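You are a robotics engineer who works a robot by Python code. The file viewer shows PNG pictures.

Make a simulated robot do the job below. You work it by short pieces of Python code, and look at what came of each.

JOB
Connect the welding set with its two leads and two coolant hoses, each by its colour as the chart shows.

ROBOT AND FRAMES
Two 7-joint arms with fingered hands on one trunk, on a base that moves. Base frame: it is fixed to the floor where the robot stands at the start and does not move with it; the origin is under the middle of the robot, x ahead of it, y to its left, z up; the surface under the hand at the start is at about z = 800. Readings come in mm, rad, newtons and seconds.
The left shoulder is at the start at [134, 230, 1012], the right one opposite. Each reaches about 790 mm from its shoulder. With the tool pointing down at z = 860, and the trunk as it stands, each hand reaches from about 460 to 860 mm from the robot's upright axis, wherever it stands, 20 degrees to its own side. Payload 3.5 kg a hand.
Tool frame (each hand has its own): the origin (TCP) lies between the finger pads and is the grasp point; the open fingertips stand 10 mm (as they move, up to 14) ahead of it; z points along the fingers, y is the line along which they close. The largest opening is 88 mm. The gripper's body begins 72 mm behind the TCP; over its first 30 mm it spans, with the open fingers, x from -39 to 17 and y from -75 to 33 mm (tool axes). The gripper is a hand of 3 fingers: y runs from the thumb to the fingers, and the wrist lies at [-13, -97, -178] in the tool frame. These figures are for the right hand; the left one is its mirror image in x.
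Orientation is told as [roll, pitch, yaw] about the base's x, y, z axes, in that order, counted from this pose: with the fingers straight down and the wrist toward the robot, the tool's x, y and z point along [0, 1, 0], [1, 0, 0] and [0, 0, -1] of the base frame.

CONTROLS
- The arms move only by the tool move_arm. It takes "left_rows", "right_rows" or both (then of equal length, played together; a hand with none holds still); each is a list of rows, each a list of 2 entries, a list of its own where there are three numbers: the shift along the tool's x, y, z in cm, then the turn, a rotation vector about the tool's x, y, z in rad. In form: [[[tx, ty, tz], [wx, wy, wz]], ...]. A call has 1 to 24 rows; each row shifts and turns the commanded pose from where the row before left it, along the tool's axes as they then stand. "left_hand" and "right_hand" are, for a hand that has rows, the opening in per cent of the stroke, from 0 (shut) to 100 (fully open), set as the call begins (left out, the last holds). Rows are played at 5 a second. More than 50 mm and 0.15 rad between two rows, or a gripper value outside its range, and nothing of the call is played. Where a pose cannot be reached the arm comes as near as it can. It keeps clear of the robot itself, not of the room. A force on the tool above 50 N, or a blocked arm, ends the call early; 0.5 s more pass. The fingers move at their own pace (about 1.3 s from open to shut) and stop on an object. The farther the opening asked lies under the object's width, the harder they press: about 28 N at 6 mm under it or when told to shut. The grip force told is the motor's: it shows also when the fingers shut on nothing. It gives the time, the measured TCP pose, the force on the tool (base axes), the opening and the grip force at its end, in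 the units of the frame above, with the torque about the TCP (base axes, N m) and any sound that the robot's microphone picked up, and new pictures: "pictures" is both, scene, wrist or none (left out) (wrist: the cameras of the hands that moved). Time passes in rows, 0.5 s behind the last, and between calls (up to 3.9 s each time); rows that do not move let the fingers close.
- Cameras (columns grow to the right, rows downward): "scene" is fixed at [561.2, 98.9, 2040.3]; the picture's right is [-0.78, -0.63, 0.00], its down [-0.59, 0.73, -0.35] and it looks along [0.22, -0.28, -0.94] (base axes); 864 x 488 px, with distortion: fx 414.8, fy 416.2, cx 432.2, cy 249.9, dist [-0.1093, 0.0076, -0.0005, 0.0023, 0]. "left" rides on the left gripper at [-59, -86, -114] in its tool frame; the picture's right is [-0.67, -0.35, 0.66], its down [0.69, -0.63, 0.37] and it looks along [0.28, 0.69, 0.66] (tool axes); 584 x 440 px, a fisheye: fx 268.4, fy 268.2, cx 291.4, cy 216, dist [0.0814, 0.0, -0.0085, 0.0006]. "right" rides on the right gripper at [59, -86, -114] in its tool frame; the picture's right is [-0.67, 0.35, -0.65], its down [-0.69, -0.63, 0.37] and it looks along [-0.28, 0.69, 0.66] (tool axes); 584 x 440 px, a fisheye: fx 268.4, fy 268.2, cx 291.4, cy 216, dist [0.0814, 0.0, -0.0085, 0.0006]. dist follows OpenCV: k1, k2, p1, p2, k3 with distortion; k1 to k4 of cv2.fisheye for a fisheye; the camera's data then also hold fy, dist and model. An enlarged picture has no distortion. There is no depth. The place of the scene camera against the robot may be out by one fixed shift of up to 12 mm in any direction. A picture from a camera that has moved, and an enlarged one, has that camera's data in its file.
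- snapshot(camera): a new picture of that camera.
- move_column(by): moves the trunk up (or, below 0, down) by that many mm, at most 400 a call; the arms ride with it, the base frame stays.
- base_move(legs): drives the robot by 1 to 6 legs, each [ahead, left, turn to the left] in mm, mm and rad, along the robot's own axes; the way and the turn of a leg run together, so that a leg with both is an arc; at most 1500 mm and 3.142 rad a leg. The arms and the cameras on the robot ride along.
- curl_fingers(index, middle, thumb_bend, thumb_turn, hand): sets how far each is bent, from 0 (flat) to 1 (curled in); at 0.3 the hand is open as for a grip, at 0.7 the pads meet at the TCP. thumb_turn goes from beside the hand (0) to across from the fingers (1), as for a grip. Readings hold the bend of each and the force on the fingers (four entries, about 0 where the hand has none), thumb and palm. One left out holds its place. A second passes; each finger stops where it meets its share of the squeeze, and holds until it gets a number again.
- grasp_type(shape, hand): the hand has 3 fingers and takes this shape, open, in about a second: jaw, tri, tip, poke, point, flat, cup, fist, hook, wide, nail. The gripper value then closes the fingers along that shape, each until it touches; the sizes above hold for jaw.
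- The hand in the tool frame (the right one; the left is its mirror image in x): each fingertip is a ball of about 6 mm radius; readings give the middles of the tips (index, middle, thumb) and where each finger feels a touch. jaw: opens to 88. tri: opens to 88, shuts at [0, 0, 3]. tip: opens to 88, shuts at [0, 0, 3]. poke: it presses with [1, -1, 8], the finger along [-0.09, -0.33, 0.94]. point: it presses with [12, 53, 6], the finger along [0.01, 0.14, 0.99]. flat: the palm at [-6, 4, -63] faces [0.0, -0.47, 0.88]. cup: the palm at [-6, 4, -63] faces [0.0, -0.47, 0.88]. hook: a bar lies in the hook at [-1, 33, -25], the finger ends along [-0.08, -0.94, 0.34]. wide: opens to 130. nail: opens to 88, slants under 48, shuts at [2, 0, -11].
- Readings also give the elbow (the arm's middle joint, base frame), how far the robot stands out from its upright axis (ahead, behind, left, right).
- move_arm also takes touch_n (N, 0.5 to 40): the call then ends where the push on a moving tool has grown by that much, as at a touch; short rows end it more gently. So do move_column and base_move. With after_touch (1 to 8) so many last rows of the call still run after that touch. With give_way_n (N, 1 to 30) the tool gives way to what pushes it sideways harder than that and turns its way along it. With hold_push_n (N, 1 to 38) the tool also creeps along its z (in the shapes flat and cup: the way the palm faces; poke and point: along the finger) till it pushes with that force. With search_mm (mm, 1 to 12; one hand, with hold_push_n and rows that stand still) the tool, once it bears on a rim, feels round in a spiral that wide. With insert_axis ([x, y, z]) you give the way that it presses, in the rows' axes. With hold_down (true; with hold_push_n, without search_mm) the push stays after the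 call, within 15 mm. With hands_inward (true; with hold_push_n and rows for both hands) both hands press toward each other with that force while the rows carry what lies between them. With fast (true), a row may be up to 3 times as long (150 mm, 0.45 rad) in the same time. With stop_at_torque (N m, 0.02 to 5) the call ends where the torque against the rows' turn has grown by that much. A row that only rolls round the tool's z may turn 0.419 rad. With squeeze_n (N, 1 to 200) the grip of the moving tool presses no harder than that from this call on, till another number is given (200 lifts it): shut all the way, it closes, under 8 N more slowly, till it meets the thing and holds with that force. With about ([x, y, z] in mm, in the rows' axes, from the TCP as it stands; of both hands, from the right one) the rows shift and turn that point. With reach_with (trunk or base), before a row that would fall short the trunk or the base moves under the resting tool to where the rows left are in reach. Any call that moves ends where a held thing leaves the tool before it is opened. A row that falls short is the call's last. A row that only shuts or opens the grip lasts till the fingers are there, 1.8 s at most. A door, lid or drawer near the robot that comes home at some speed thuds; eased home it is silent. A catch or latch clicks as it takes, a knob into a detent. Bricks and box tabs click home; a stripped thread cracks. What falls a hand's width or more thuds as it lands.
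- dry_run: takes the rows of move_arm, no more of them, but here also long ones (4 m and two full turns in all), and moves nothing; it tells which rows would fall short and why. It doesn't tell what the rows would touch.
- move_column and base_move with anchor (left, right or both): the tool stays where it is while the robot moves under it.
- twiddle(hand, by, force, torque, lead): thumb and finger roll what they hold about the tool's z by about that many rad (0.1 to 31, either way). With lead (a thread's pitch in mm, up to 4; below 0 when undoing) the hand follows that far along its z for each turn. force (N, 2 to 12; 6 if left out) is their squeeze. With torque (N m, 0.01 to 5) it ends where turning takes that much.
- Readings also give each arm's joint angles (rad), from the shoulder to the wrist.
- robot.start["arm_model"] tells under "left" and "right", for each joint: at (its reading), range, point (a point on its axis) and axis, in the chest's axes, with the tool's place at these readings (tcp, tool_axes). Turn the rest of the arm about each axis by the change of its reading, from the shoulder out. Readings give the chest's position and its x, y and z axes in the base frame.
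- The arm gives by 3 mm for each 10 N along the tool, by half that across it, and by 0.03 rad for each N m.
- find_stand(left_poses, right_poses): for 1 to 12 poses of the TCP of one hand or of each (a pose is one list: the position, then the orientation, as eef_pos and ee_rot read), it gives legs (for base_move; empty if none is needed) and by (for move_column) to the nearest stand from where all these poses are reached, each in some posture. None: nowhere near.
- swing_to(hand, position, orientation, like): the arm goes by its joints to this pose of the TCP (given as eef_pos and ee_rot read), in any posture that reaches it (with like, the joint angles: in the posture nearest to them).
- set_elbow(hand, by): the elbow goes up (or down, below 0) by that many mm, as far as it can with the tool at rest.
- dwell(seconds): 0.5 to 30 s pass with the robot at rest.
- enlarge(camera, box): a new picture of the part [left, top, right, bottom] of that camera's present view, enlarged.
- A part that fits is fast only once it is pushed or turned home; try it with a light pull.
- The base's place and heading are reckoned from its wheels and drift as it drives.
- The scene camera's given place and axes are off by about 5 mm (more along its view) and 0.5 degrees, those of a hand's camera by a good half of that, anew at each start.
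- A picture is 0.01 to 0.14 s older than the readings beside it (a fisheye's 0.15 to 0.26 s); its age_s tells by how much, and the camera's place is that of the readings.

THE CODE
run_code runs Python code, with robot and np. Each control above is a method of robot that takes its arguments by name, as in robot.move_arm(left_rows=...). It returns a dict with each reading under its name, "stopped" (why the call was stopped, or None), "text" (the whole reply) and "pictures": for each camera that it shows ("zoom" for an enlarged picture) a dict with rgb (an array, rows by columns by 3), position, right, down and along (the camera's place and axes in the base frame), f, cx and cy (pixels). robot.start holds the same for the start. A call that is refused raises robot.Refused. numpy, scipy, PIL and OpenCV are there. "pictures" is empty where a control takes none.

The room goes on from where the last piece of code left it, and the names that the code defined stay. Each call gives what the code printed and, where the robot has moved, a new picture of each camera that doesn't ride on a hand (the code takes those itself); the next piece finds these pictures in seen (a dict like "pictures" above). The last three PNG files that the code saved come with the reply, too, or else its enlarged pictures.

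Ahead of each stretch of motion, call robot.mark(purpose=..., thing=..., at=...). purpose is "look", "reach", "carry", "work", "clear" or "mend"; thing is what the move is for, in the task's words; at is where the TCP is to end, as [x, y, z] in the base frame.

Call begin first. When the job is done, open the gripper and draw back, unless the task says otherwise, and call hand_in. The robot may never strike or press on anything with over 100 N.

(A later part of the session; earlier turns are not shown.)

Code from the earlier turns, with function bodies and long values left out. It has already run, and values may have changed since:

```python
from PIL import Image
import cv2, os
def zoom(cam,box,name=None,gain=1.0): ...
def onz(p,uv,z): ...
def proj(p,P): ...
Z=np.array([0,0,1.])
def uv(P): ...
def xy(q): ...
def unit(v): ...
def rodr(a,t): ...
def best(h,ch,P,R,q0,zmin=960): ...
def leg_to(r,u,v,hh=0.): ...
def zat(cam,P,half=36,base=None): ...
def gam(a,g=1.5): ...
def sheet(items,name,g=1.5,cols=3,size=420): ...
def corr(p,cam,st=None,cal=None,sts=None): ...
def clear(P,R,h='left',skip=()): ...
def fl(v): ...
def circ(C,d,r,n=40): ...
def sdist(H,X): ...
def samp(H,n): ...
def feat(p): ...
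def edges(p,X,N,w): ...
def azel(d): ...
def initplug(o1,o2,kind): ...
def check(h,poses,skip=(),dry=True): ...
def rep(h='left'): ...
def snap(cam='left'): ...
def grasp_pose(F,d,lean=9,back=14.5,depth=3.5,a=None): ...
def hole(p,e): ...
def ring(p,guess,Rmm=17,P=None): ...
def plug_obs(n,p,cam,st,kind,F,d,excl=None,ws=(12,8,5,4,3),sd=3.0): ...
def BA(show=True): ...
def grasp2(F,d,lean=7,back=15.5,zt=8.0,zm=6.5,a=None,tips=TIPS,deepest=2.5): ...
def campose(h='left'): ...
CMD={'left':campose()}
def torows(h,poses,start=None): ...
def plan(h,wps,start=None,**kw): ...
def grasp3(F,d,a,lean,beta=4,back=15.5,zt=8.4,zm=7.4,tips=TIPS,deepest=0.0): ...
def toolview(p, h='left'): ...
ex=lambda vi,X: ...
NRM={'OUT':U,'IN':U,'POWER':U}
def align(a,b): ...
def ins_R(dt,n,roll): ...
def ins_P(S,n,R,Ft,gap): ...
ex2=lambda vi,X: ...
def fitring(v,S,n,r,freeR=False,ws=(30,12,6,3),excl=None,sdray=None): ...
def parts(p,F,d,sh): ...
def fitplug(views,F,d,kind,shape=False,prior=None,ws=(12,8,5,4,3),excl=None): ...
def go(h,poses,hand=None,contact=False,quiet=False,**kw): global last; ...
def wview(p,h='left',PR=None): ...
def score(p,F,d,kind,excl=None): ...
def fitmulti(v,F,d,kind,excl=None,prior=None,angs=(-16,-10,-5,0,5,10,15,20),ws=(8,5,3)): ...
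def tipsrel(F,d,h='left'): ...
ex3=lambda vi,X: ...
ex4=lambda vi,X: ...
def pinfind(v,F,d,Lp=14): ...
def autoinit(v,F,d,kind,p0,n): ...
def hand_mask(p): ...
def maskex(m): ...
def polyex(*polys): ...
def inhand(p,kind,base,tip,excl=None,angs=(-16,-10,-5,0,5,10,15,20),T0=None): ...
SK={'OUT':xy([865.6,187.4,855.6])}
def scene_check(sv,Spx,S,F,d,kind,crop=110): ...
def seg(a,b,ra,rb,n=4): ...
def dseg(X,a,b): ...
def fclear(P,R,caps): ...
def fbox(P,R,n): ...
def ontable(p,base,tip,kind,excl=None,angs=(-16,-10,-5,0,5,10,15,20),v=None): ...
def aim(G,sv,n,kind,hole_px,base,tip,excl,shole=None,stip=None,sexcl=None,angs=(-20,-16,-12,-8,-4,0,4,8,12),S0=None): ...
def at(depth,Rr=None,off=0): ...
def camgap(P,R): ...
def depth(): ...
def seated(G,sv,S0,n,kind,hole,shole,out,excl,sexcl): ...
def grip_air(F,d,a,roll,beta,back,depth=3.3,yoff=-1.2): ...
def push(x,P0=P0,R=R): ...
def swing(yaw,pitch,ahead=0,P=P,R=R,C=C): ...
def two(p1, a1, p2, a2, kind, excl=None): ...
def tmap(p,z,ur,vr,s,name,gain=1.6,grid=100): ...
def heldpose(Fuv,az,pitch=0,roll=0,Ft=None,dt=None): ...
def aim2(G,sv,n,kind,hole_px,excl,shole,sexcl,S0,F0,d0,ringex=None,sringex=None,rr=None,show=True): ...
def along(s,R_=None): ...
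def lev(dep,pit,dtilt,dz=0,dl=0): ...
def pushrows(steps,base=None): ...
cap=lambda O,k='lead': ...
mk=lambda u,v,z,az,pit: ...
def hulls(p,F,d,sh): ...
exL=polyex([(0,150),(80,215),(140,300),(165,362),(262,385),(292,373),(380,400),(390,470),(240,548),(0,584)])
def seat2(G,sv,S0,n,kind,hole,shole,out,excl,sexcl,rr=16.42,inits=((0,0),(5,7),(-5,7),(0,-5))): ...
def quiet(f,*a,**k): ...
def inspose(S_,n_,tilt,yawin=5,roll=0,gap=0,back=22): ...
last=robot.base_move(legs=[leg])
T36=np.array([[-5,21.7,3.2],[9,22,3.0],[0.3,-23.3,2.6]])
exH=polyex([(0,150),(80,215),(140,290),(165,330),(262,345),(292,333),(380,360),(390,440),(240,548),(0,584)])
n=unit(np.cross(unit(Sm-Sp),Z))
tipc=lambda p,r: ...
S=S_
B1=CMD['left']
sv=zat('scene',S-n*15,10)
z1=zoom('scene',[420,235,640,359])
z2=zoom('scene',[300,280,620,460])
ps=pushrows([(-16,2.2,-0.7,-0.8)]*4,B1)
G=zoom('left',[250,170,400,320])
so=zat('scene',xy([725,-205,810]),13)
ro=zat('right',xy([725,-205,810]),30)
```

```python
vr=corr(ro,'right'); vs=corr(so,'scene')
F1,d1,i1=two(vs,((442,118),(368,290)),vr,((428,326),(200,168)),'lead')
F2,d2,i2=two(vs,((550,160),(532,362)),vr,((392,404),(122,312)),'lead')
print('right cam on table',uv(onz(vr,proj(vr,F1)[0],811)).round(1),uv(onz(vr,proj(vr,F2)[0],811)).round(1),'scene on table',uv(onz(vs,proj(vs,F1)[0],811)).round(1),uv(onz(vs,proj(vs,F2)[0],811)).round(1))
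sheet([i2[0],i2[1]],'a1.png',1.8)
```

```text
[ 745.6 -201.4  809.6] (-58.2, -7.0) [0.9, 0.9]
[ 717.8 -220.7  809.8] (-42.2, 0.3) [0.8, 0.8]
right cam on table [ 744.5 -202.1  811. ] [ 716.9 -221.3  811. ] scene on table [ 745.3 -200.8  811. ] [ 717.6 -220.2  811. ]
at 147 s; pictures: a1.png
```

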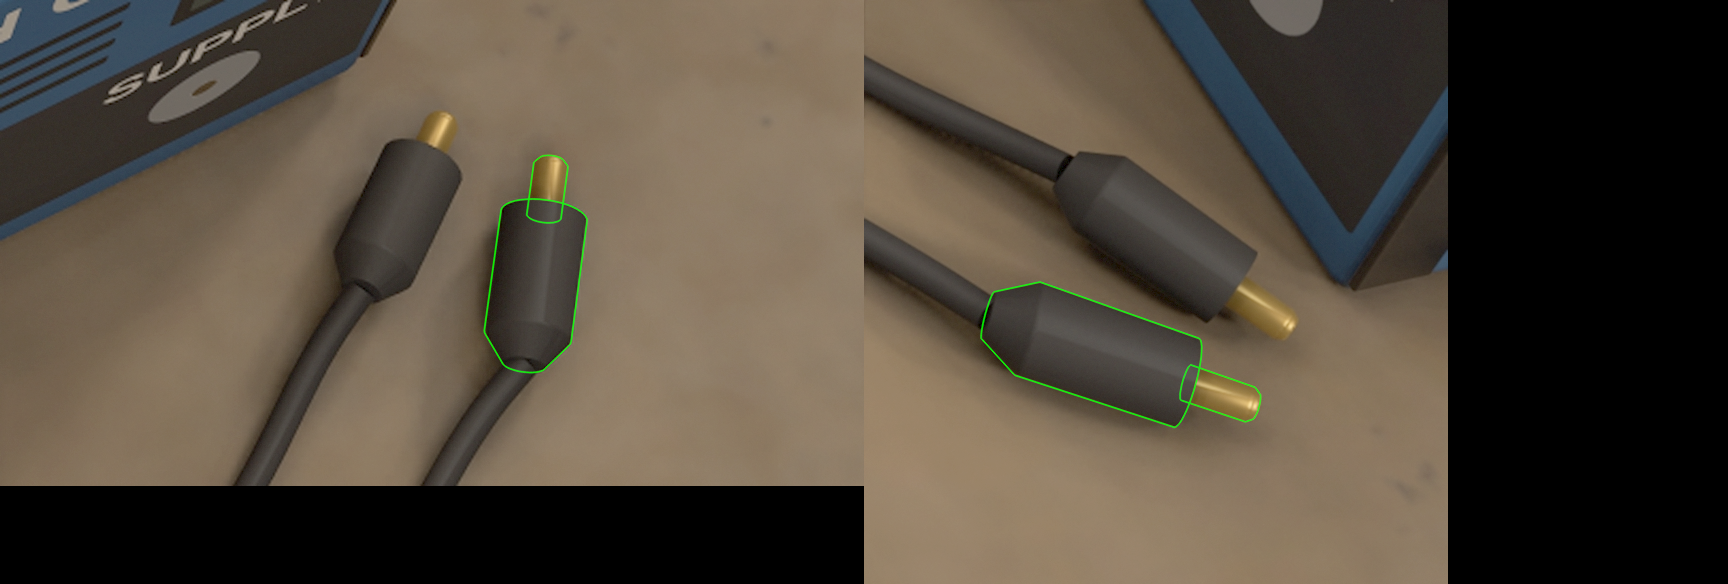

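```python
K2=mk(717.3,-221,811,-42.2,0); K1=mk(745,-201.5,811,-58.2,-7)
Pg,Rg=grasp3(*K2,28,4.5,beta=2,back=23,zt=8.2,zm=7.2,tips=T36,deepest=-3); print(fclear(Pg+Rg[:,1]*4,Rg,[cap(K1)]))
P,R=CMD['left']; P=P+n*3.5-Z*1
dtK=Rg.T@K2[1]; FtK=Rg.T@(K2[0]-Pg)
hp=lambda F_,az,pit=0,roll=0:heldpose(F_,az,pit,roll,FtK,dtK)
wps=[(P+Z*40-n*22,R),(xy([500,470,930]),rodr(Z,np.radians(8))@R),hp([600,150,930],0,0),hp([690,-150,900],-32,0,3),(Pg+Z*45,Rg)]
ps=[(P,R),(P,R)]+plan('left',wps,vmax=48,wmax=0.14,blend=50,start=(P,R)); print(len(ps))
check('left',ps,skip=()); 
def trace(ps,q0=None):
    ch=(np.array(last['chest position']),np.array(last['chest axes']).T); q=np.array(last['left_joint angles']) if q0 is None else q0; out=[]
    for P_,R_ in ps:
        b=best('left',ch,P_,R_,q)
        if b is None: out.append(None); continue
        q=b[1]; out.append(round(float(b[0]),2))
    return out,q
print(trace(ps[::2])[0])
Sm=SK['PLUS']+np.cross(Z,NRM['PLUS'])*120
for nm,way in {'a':[([690,-212,865],-40),([600,-170,915],-35),([545,-30,925],-15),([525,150,920],10),([495,400,900],25),([490,600,870],12)],
               'b':[([690,-212,865],-40),([620,-150,925],-30),([570,0,945],0),([545,180,930],25),([500,420,900],30),([490,600,870],12)]}.items():
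    w2=[hp(a,b) for a,b in way]+[(ins_P(Sm,NRM['PLUS'],ins_R(dtK,NRM['PLUS'],0),FtK,30),ins_R(dtK,NRM['PLUS'],0))]
    p2=plan('left',w2,vmax=48,wmax=0.14,blend=50,start=(Pg,Rg)); print(nm,len(p2),trace(p2[::2],trace(ps[::4])[1])[0])
```

```text
depth 1.5 tip z [13.7  7.4  8.2] rel [[-16.3, 21.3, 2.7], [-28.8, 22.6, -3.6], [-22.9, -23.2, -2.8]]
[-2.4]
21
21 rows; least clearance (8.0, 'power', 0, 0) | every row is in reach
[0.69, 0.62, 0.53, 0.51, 0.24, 0.23, 0.25, 0.34, 0.44, 0.48, 0.52]
a 22 [0.51, 0.47, 0.31, 0.11, 0.02, 0.02, 0.08, 0.13, 0.42, 0.5, 0.79]
b 23 [0.51, 0.48, 0.43, 0.32, 0.23, 0.21, 0.2, 0.13, 0.15, 0.47, 0.57, 0.81]
at 147 s; pictures: scene
```

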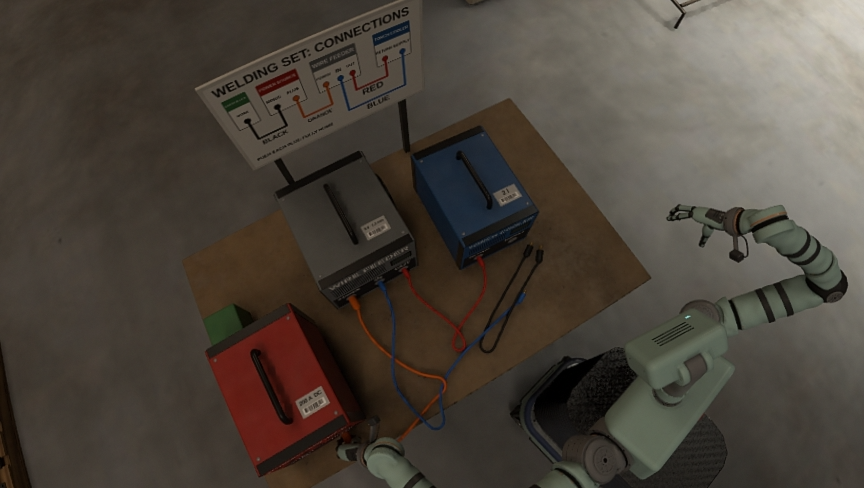

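```python
P,R=CMD['left']; P=P+n*1.5-Z*1.5
wps=[(P+Z*42-n*18,R),(xy([500,470,935]),rodr(Z,np.radians(8))@R),hp([610,150,935],0,0),hp([690,-150,900],-32,0,3),(Pg+Z*42,Rg)]
robot.mark(purpose='clear',thing='orange lead plug in PLUS',at=fl(wps[0][0]))
go('left',[(P,R)],hand=36,contact=True)
ps=plan('left',wps,vmax=48,wmax=0.14,blend=50,start=(P,R)); c,t=check('left',ps); assert 'every row' in t
robot.mark(purpose='reach',thing='top plug of the black lead',at=fl(Pg))
go('left',ps)
w=snap('left'); g=zat('left',K2[0]-K2[1]*12,66,base=w); so=zat('scene',xy([725,-205,810]),13); sheet([g,so],'a1.png',1.8); sheet([w],'w.png',1.5)
```

```text
t 147.5 stopped: None | tcp [521.9 542.  839.1] F [ 1.7  0.4 -0.7] gap 8.5 grip 0.1
   tips [[-6.7, 11.0, 2.8], [9.4, 0.1, -0.4], [-2.2, -5.2, 0.6]] ff [1.0, 0.0, 0.0, 0.0, 1.2, 0.1] q [2.121, 1.895, -2.087, 1.491, -2.131, 0.929, -1.82] elbow [ 180.  343. 1078.]
    left_touch : [[-9.9, 15.4, -10.7], None, [-2.0, -6.1, -10.7]]
    left joints allow a turn about the tool's z of : [0.524, -1.396]
   miss [-0.4 -0.6 -0.6] [-0.07  0.11  0.15]
19 rows; least clearance (19.6, 'power', 0, 0) | every row is in reach
t 153.1 stopped: None | tcp [ 702.3 -204.3  855.4] F [0.5 0.4 0.7] gap 32.1 grip 0.1
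   tips [[-5.0, 21.2, 3.3], [10.1, 21.7, 3.7], [0.0, -22.1, 2.7]] ff [0.0, 0.1, 0.0, 0.0, 0.1, 0.1] q [2.297, 0.351, -1.71, 1.599, -2.559, 1.644, -1.03] elbow [ 476.   38. 1104.]
    left joints allow a turn about the tool's z of : [0.873, -4.712]
   miss [2.2 1.  2. ] [-0.03  0.02  0.  ]
at 153 s; pictures: scene, a1.png, w.png
```

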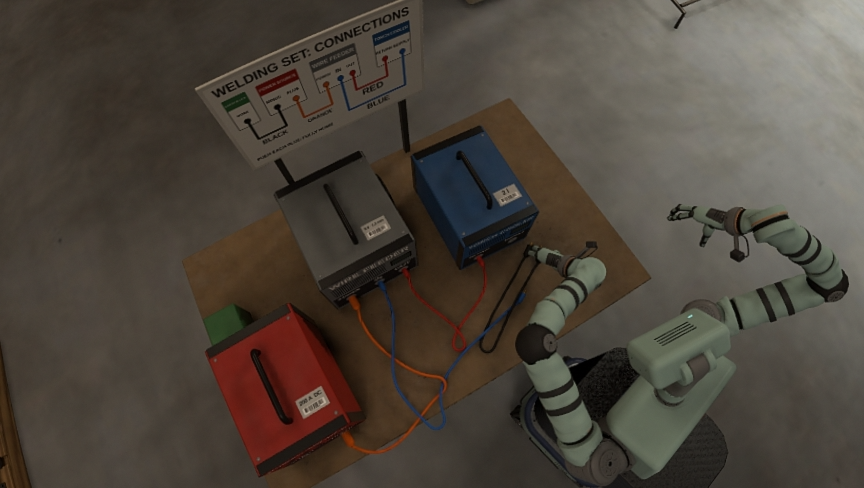

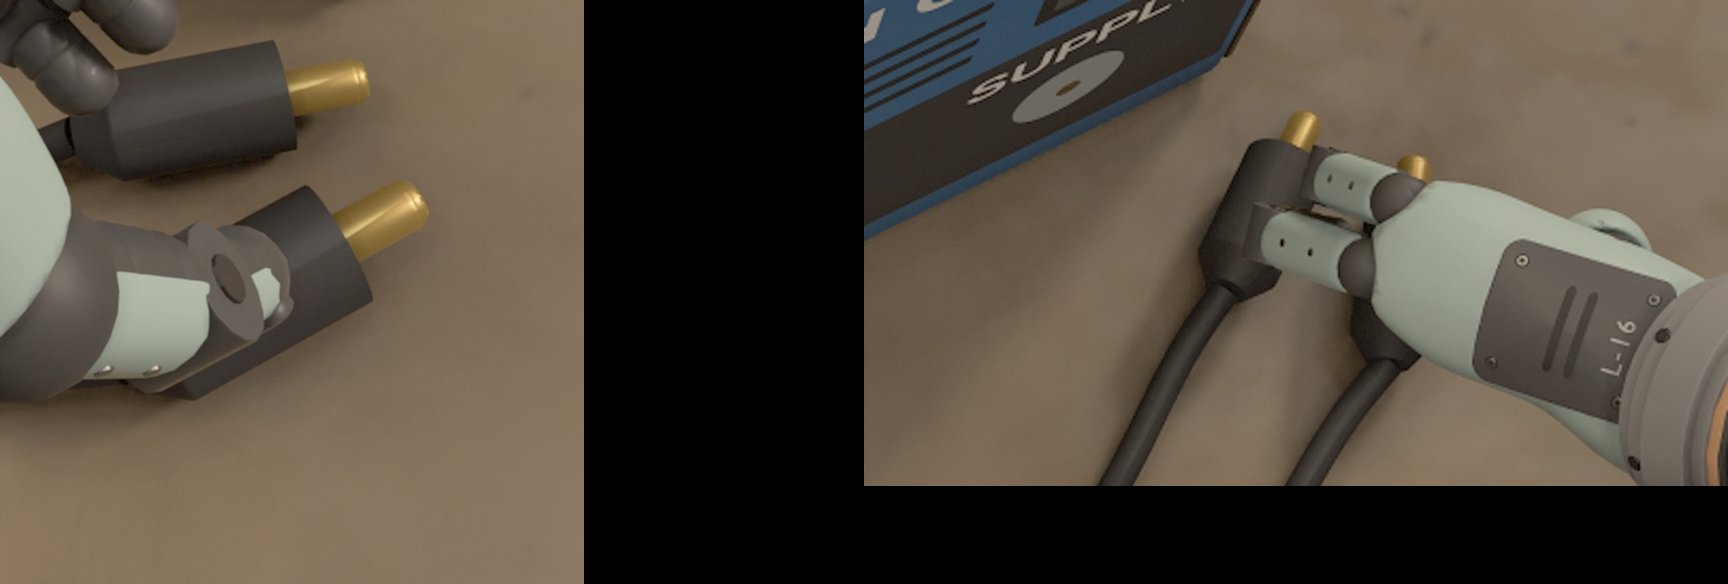

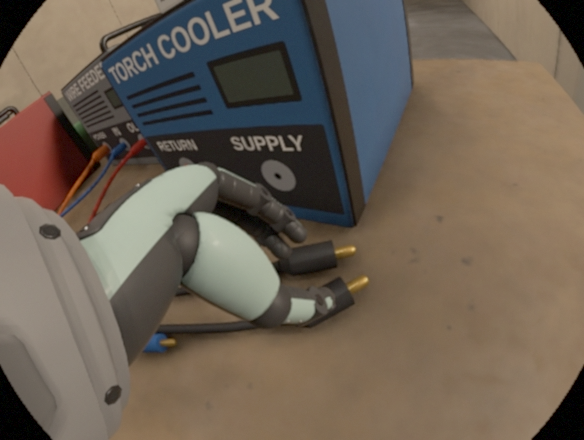

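```python
v=wview(g); exG=polyex([(0,90),(70,205),(100,222),(195,222),(250,226),(290,260),(296,315),(260,345),(150,395),(0,410)],[(0,0),(180,0),(180,50),(118,60),(112,100),(75,118),(0,70)])
out=[]
for O in (K2,K1):
    F,d,_,ims,e=fitplug([v],O[0],O[1],'lead',excl=exG,ws=(20,12,8,5,3),prior=lambda F_,d_:np.array([(F_[2]-811)/0.3,(np.cross(Z,unit(O[1]*[1,1,0]))@d_)/0.01])); print('hand, on table',uv(F).round(1),azel(d),round(e,2))
    F1,d1,_,ims,e=fitplug([v],F,d,'lead',excl=exG,ws=(5,3)); print('   by size',uv(F1).round(1),azel(d1),round(e,2)); out.append(ims[0])
Ssup=xy([780,-147,855]); gs=zat('left',Ssup,35,base=w); vv=wview(gs); x,im,e=fitring(vv,Ssup,NRM['SUPPLY'],16.42,ws=(40,20,8,4)); print('SUPPLY',uv(x).round(1),e)
sheet(out,'a1.png',1.8); sheet([im,zat('scene',SK['PLUS']-NRM['PLUS']*20,10)],'b.png',1.8)
```

```text
hand, on table [ 715.9 -220.2  810.8] (-42.3, 0.3) 0.01
   by size [ 716.2 -220.1  810.3] (-42.3, 0.5) 0.01
hand, on table [ 743.7 -200.8  810.7] (-58.3, -6.8) 0.02
   by size [ 744.  -200.6  810.3] (-58.2, -7.0) 0.01
SUPPLY [ 781.1 -146.1  854.1] 0.08026919336453003
at 153 s; pictures: a1.png, b.png
```

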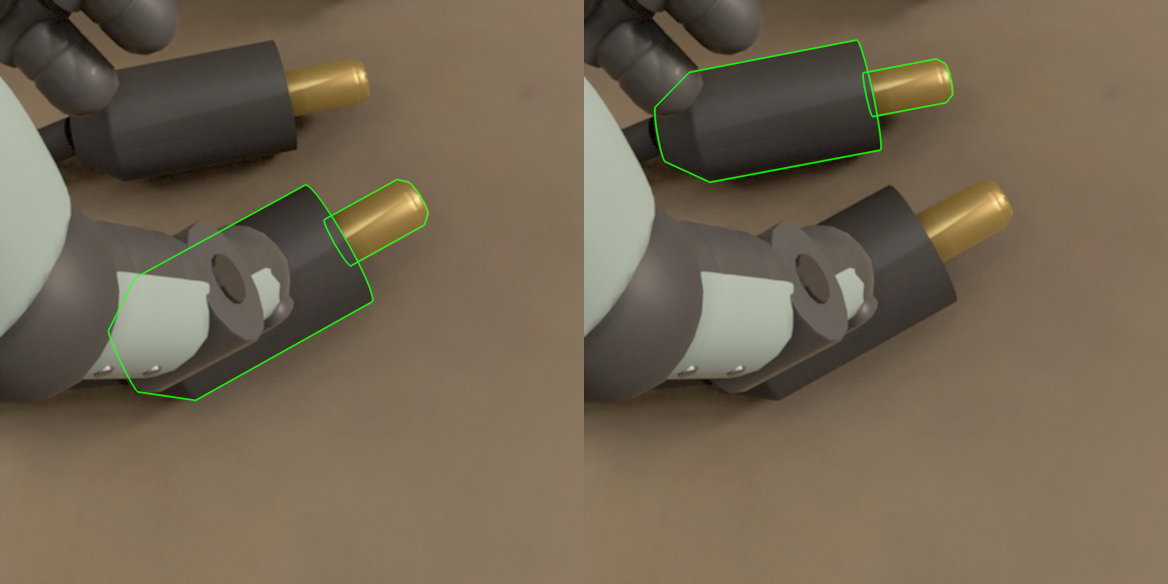

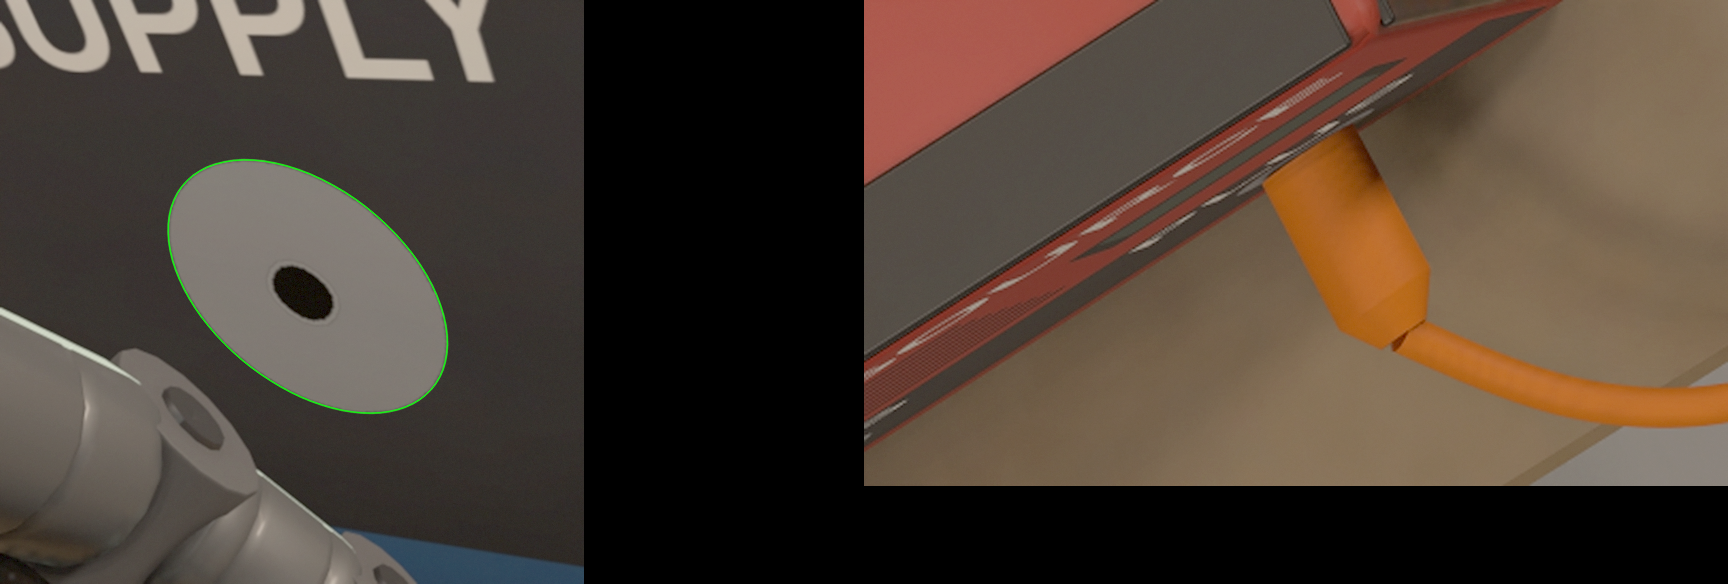

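```python
SK['SUPPLY']=x.copy()
K2=mk(716,-220.2,810.9,-42.3,0); K1=mk(743.8,-200.7,810.8,-58.2,-7)
Pg,Rg=grasp3(*K2,27,4.5,beta=2,back=23,zt=8.0,zm=7.0,tips=T36,deepest=-3); Pg=Pg-Rg[:,1]*1.2
ps=plan('left',[(Pg+Z*12,Rg)],vmax=22,blend=15)+[(Pg+Z*7.5,Rg),(Pg+Z*3.5,Rg),(Pg+Z*1,Rg),(Pg,Rg)]
go('left',ps,touch_n=2.5)
G=zoom('left',[240,190,380,330]); v=wview(G)
F,d,_,ims,e=fitplug([v],*K2,'lead',excl=exL,ws=(14,8,5,3,3)); print(uv(F).round(1),azel(d),e,tipsrel(F,d)); sheet(ims,'a1.png',2.0)
P,R=CMD['left']; print((P+np.array(last['left_fingertips'])@R.T)[:,2]-800)
```

```text
depth 1.4 tip z [13.4  7.3  8. ] rel [[-16.3, 21.3, 2.5], [-28.9, 22.6, -3.6], [-22.9, -23.2, -2.9]]
t 155.7 stopped: stopped in row 7 (left hand): the force on the tool changed by as much as was asked; the commanded pose now lies on the row's line, as far along as the tool got | tcp [ 695.2 -206.9  813.2] F [-0.5  0.9  0.3] gap 31.4 grip 0.0
   tips [[-5.0, 21.2, 3.3], [9.7, 22.2, 3.0], [0.0, -22.1, 2.7]] ff [0.1, 0.8, 0.0, 0.0, 0.1, 0.1] q [2.279, 0.293, -1.799, 1.592, -2.546, 1.581, -0.927] elbow [ 482.   27. 1092.]
    left_touch : [None, [12.2, 19.7, 9.6], None]
    left joints allow a turn about the tool's z of : [0.698, -4.712]
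    stopped in row 7 (left hand) : the force on the tool changed by as much as was asked; the commanded pose now lies on the row's line, as far along as the tool got
   miss [-2.  -0.9  0.6] [0.19 0.31 0.18]
[ 716.2 -220.7  810. ] (-41.9, 0.1) 0.033828664434883034 [[-17.6, 18.1, 3.8], [-30.8, 20.1, -2.5], [-24.0, -24.7, -1.2]]
[13.714  7.47   8.764]
at 156 s; pictures: scene, a1.png
```

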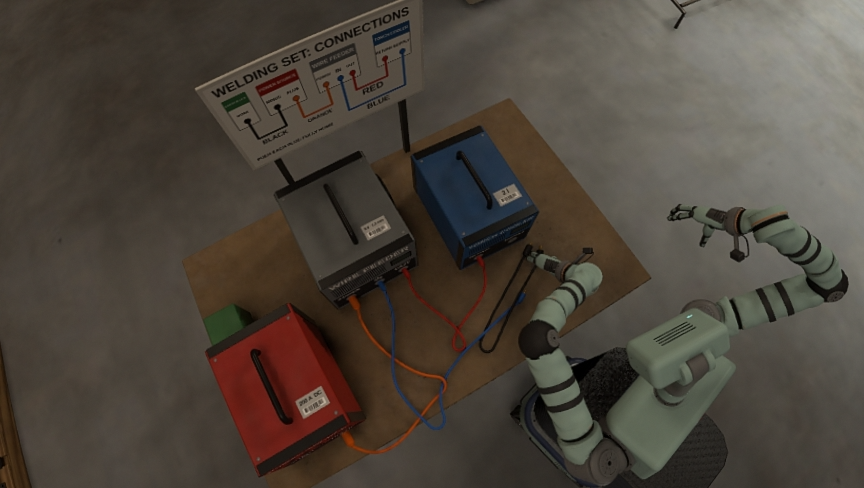

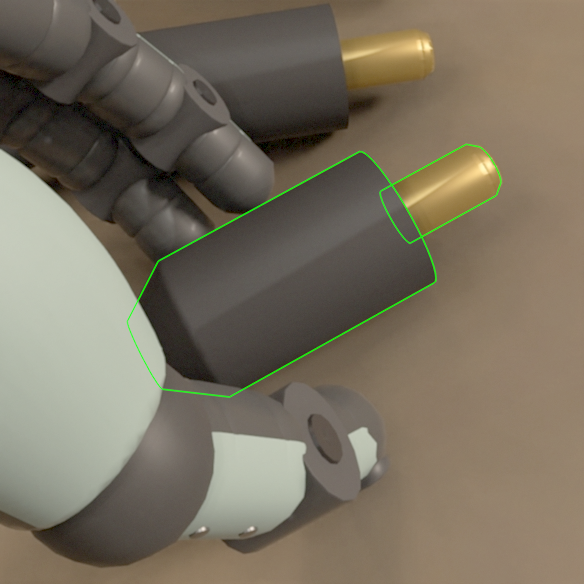

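```python
P,R=CMD['left']; Tm=np.array(last['left_fingertips']); c=P+R@Tm[1]; lat=np.cross(Z,K2[1])
Q=rodr(K2[1],np.radians(1.0))@rodr(lat,np.radians(9)); R2=Q@R; P2=c+Q@(P-c)+K2[1]*1.5+lat*1.2+Z*0.1
T_=P2+Tm@R2.T; print((T_[:,2]-800).round(1),np.degrees(np.arctan2((R2.T@K2[1])[2],-(R2.T@K2[1])[0])))
ps=plan('left',[(P2,R2)],wmax=0.09,vmax=10,blend=5); print(len(ps))
go('left',ps+[(P2,R2)]*2,hand=0,contact=True,squeeze_n=10)
G=zoom('left',[240,190,380,330]); v=wview(G)
F,d,_,ims,e=fitplug([v],F,d,'lead',excl=exH,ws=(20,14,8,5,3,3)); print(uv(F).round(1),azel(d),e,tipsrel(F,d)); sheet(ims,'a1.png',2.0)
P,R=CMD['left']; Ft,dt=R.T@(F-P),R.T@d; print(Ft,dt)
```

```text
[11.6  7.6  7. ] 17.854795051656843
3
t 157.1 stopped: None | tcp [ 698.9 -207.6  812.3] F [0.3 0.1 2.6] gap 18.5 grip 10.3
   tips [[-4.7, 14.9, 2.6], [10.5, 15.1, 3.2], [0.1, -14.0, 2.5]] ff [5.3, 4.8, 0.0, 0.0, 7.8, 0.0] q [2.309, 0.229, -1.812, 1.457, -2.405, 1.614, -1.136] elbow [ 478.    3. 1095.]
    left_mean force : [0.46, 0.74, 2.84]
    left_touch : [[-6.0, 12.0, 2.9], [12.1, 11.2, 3.9], [-0.4, -10.0, 2.5]]
    right_mean force : [0.08, -0.25, -0.37]
    left joints allow a turn about the tool's z of : [3.316, -0.175]
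   miss [0.6 0.  0.3] [-0.24 -0.33 -0.18]
[ 716.  -221.8  809.6] (-42.4, -0.3) 0.054112837391738014 [[-16.8, 13.7, 2.0], [-31.0, 15.0, -3.3], [-22.6, -14.7, -1.9]]
[-20.929   1.778   8.727] [-0.949  0.042  0.311]
at 157 s; pictures: scene, a1.png
```

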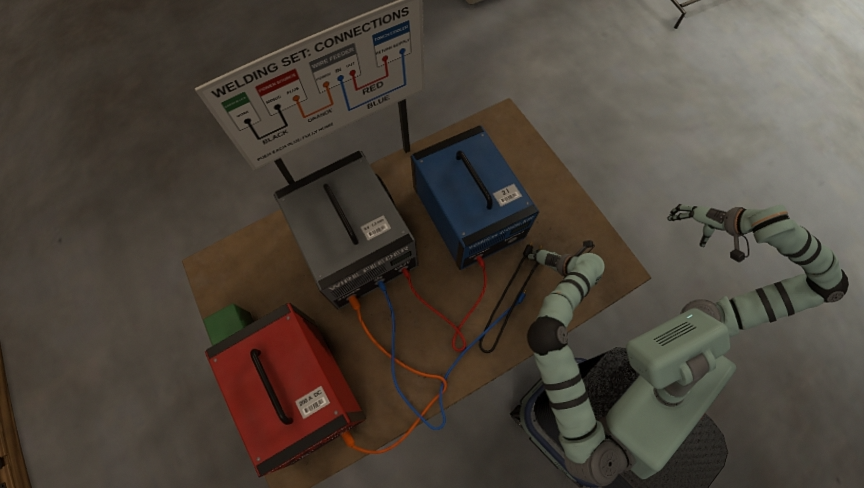

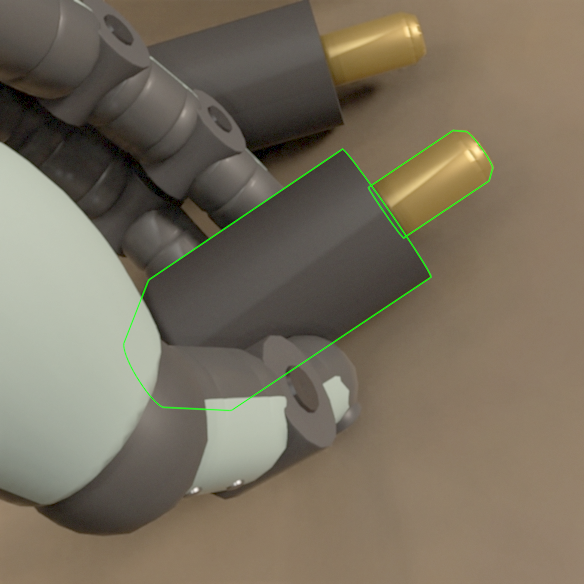

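```python
Ft=Ft-R.T@Z*(-1.0); FtK,dtK=Ft,dt
n=NRM['PLUS'].copy(); l=np.cross(Z,n); S=SK['PLUS']+l*120.2; print(uv(S))
Rn=rodr(Z,np.radians(-5))@ins_R(dt,n,0); Pn=ins_P(S,n,Rn,Ft,30)-Z*3-l*3; print(uv(Pn),camgap(Pn,Rn))
P,R=CMD['left']
w2=[(P+Z*30-K2[1]*6,R),hp([630,-165,915],-32,3,2),hp([570,0,935],-8,5),hp([540,180,930],15,5),hp([500,420,915],15,5),hp([490,600,900],2,3),(Pn+Z*8-n*8,Rn),(Pn,Rn)]
ps=plan('left',w2,vmax=49,wmax=0.14,blend=50); print(len(ps)); c,t=check('left',ps); print([clear(p,r)[:2] for p,r in ps]); print(trace(ps[::2])[0])
```

```text
[541.58  665.96  853.994]
[489.025 662.252 851.77 ] 32.2
22
22 rows; least clearance (23.6, 'table', 2, 0) | every row is in reach
[(23.6, 'table'), (55.8, 'table'), (84.4, 'table'), (103.9, 'table'), (109.4, 'table'), (114.6, 'table'), (119.4, 'table'), (119.5, 'table'), (118.1, 'table'), (116.7, 'table'), (114.9, 'table'), (112.0, 'table'), (109.1, 'table'), (106.1, 'table'), (103.2, 'table'), (74.1, 'power'), (61.2, 'power'), (63.1, 'power'), (47.2, 'power'), (48.6, 'power'), (40.6, 'power'), (30.8, 'power')]
[0.57, 0.48, 0.46, 0.26, 0.17, 0.17, 0.2, 0.27, 0.47, 0.53, 0.67]
at 157 s; pictures: scene
```

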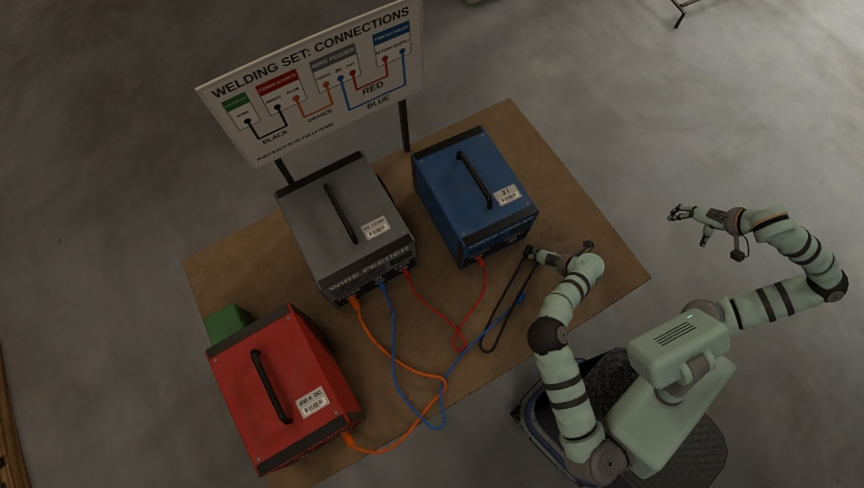

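```python
w2=[(P+Z*30-K2[1]*6,R),hp([630,-165,915],-32,3,2),hp([575,0,935],-8,5),hp([565,180,925],15,5),hp([535,380,912],15,5),hp([492,520,905],5,3),hp([490,610,895],0,3),(Pn+Z*8-n*8,Rn),(Pn,Rn)]
ps=plan('left',w2,vmax=48,wmax=0.14,blend=50); c,t=check('left',ps); print([clear(p,r)[:2] for p,r in ps][12:]); print([uv(p+r@(Ft+dt*16)).round(0).tolist() for p,r in ps][13:])
assert 'every row' in t and len(ps)<=24
robot.mark(purpose='carry',thing='black lead plug to the power source MINUS socket',at=fl(ins_P(S,n,Rn,Ft,0)))
go('left',ps,hand=0,squeeze_n=10)
G=zoom('left',[250,170,400,320]); sv=zat('scene',S-n*10,10); w=snap('left')
sheet([G,sv],'a1.png',1.9); sheet([w],'w.png',1.5)
```

```text
22 rows; least clearance (24.3, 'table', 2, 0) | every row is in reach
[(103.5, 'table'), (100.4, 'table'), (84.8, 'power'), (56.4, 'power'), (51.5, 'power'), (63.2, 'power'), (50.6, 'power'), (52.2, 'power'), (42.0, 'power'), (30.8, 'power')]
[[557.0, 341.0, 916.0], [549.0, 388.0, 913.0], [536.0, 432.0, 911.0], [522.0, 476.0, 908.0], [510.0, 520.0, 906.0], [507.0, 566.0, 901.0], [508.0, 611.0, 892.0], [517.0, 648.0, 867.0], [528.0, 661.0, 851.0]]
t 161.2 stopped: stopped in row 19 (left hand): the held thing left the tool; the commanded pose is now the measured one | tcp [485.8 474.2 901.6] F [ 0.5  0.5 -0.3] gap 10.5 grip 9.9
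   tips [[-5.1, 6.8, 1.1], [9.4, 7.8, 2.5], [-1.2, -2.0, -0.8]] ff [0.0, 0.0, 0.1, 0.1, 0.0, 0.0] q [2.389, 2.082, -2.035, 1.873, -2.545, 1.559, -1.7] elbow [ 126.  342. 1064.]
    left joints allow a turn about the tool's z of : [1.047, -4.887]
    stopped in row 19 (left hand) : the held thing left the tool; the commanded pose is now the measured one
   miss [  -2.8 -187.7   49.1] [-1.77 -3.32 11.3 ]
at 164 s; pictures: scene, a1.png, w.png
```

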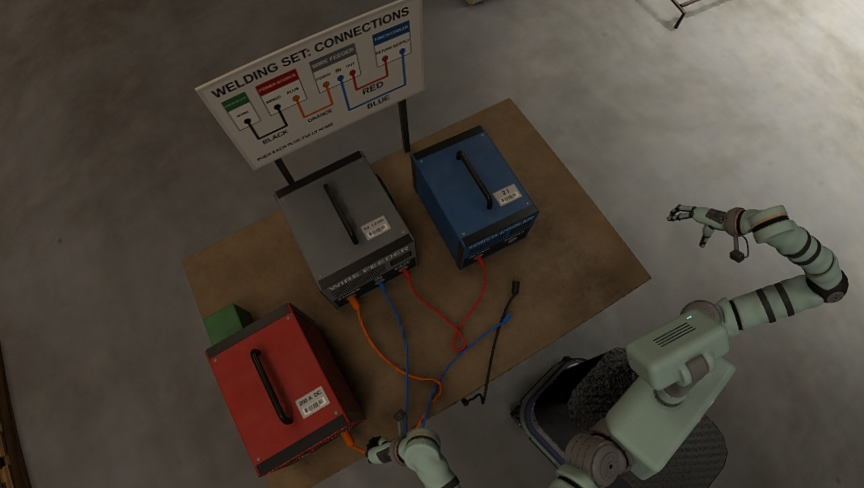

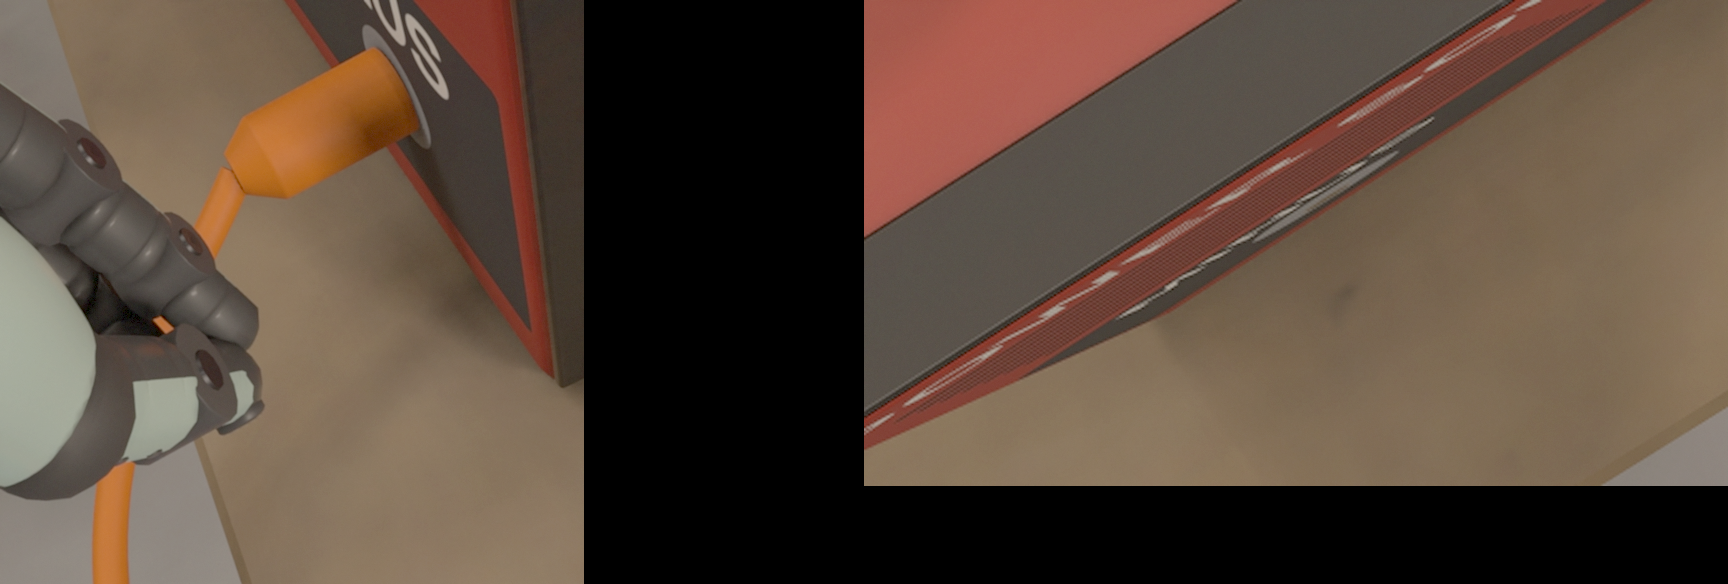

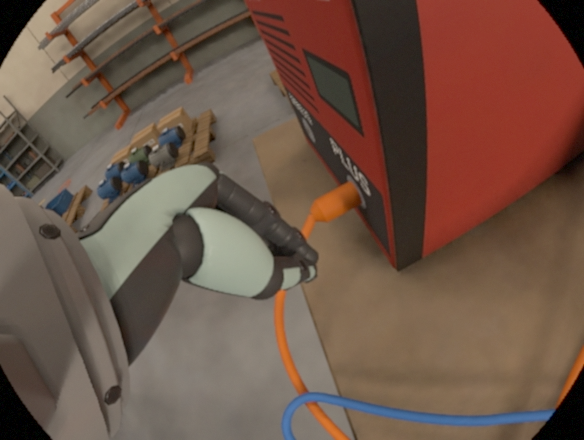

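```python
print(last['text'][:1500])
z1=zoom('scene',[380,265,660,423]); sheet([z1],'c.png',1.9)
z2=zoom('scene',[430,365,530,421]); sheet([z2],'d.png',2.0)
wr=snap('right'); sheet([wr],'w.png',1.5)
```

```text
t: 161.2
left_eef_pos: [624.8, 265.6, 901.6]
left_ee_rot: [-0.382, 0.008, 1.301]
left_wrist_force: [0.6, 0.3, -0.3]
left_wrist_torque: [0.01, -0.03, -0.01]
left_finger_gap: 10.5
left_gripper_force: 9.9
left_shape: jaw
left_bend: [0.71, 0.7, 0.66, 1.0]
left_finger forces: [0.0, 0.0, 0.1, 0.1, 0.0, 0.0]
left_fingertips: [[-5.1, 6.8, 1.1], [9.4, 7.8, 2.5], [-1.2, -2.0, -0.8]]
left_joint angles: [2.389, 2.082, -2.035, 1.873, -2.545, 1.559, -1.7]
left_elbow: [242.0, 272.9, 1064.4]
right_eef_pos: [317.8, -599.8, 1120.8]
right_ee_rot: [0.002, 0.002, -0.151]
right_wrist_force: [0.0, -0.5, 0.7]
right_wrist_torque: [0.03, -0.02, 0.02]
right_finger_gap: 87.5
right_gripper_force: 0.0
right_shape: jaw
right_bend: [0.3, 0.3, 0.3, 0.97]
right_finger forces: [0.0, 0.1, 0.0, 0.1, 0.1, 0.1]
right_fingertips: [[4.5, 49.2, 1.8], [-8.7, 50.3, 2.9], [-0.1, -50.4, 0.4]]
right_joint angles: [1.391, 2.566, -0.274, 2.101, 2.868, -1.635, 0.962]
right_elbow: [-28.7, -670.6, 1174.1]
left joints allow a turn about the tool's z of: [1.047, -4.887]
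trunk travel left (down, up): [-89.0, 366.0]
robot x, y, heading: [26.6, -229.1, -0.151]
stands out: [530.0, 252.0, 625.0, 521.0]
chest position: [103.0, -242.7, 995.5]
chest axes: [[0.9274, -0.1413, -0.3465], [0.151, 0.9885, 0.0009], [0.3424, -0.0531, 0.9381]]
stopped in row 19 (left hand): the held thing left the tool; the commanded pose is now the measured one
at 171 s; pictures: c.png, d.png, w.png
```

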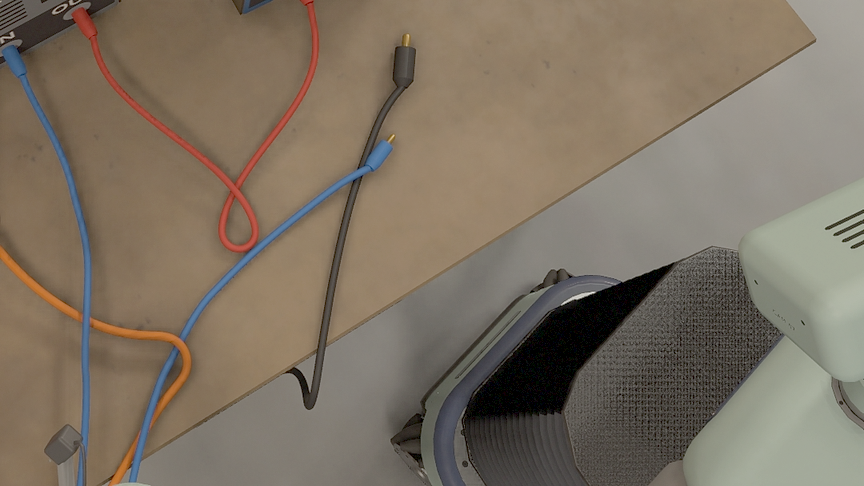

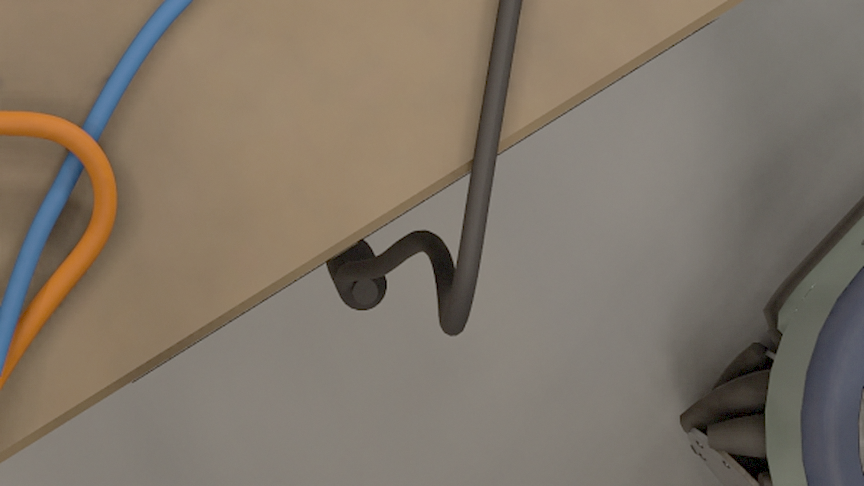

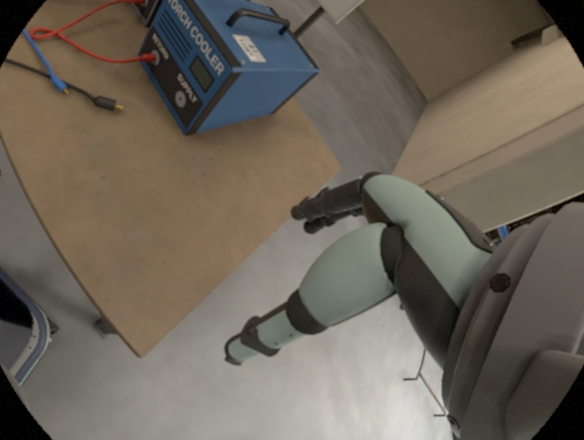

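```python
vz=corr(z1,'scene'); F=onz(vz,(405,52),811); d=unit(onz(vz,(407,35),811)-F)
Fa,da,_,ims,e=fitplug([vz],F,d,'lead',ws=(5,4,3),prior=lambda F_,d_:np.array([(F_[2]-811)/0.05,d_[2]/0.02])); print('t171',uv(Fa).round(1),azel(da))
so=zat('scene',Fa-da*50,16); vs=corr(so,'scene')
Fb,db,_,ims,e=fitplug([vs],Fa,da,'lead',ws=(20,12,6,4,3),prior=lambda F_,d_:np.array([(F_[2]-811)/0.05])); print('now',uv(Fb).round(1),azel(db))
z3=zoom('scene',[452,385,494,409]); sheet([ims[0],z3],'a1.png',2.0)
print(seen['scene']['rgb'].shape); a=seen['scene']['rgb'].astype(float)[270:330,495:530].mean(2); b=snap('scene')['rgb'].astype(float)[270:330,495:530].mean(2)
print('shift since 164 s (px)',cv2.phaseCorrelate(a,b)); Image.fromarray(gam(np.hstack([seen['scene']['rgb'][270:420,450:530],snap('scene')['rgb'][270:420,450:530]]),1.8)).resize((800,750),Image.LANCZOS).save('c.png')
```

```text
t171 [670.5 -95.4 811. ] (-39.3, -0.4)
now [671.4 -96.  811. ] (-37.1, 8.9)
(488, 864, 3)
shift since 164 s (px) ((-0.07853477384002971, 0.17752999382933154), 1.0266016342318696)
at 179 s; pictures: a1.png, c.png
```

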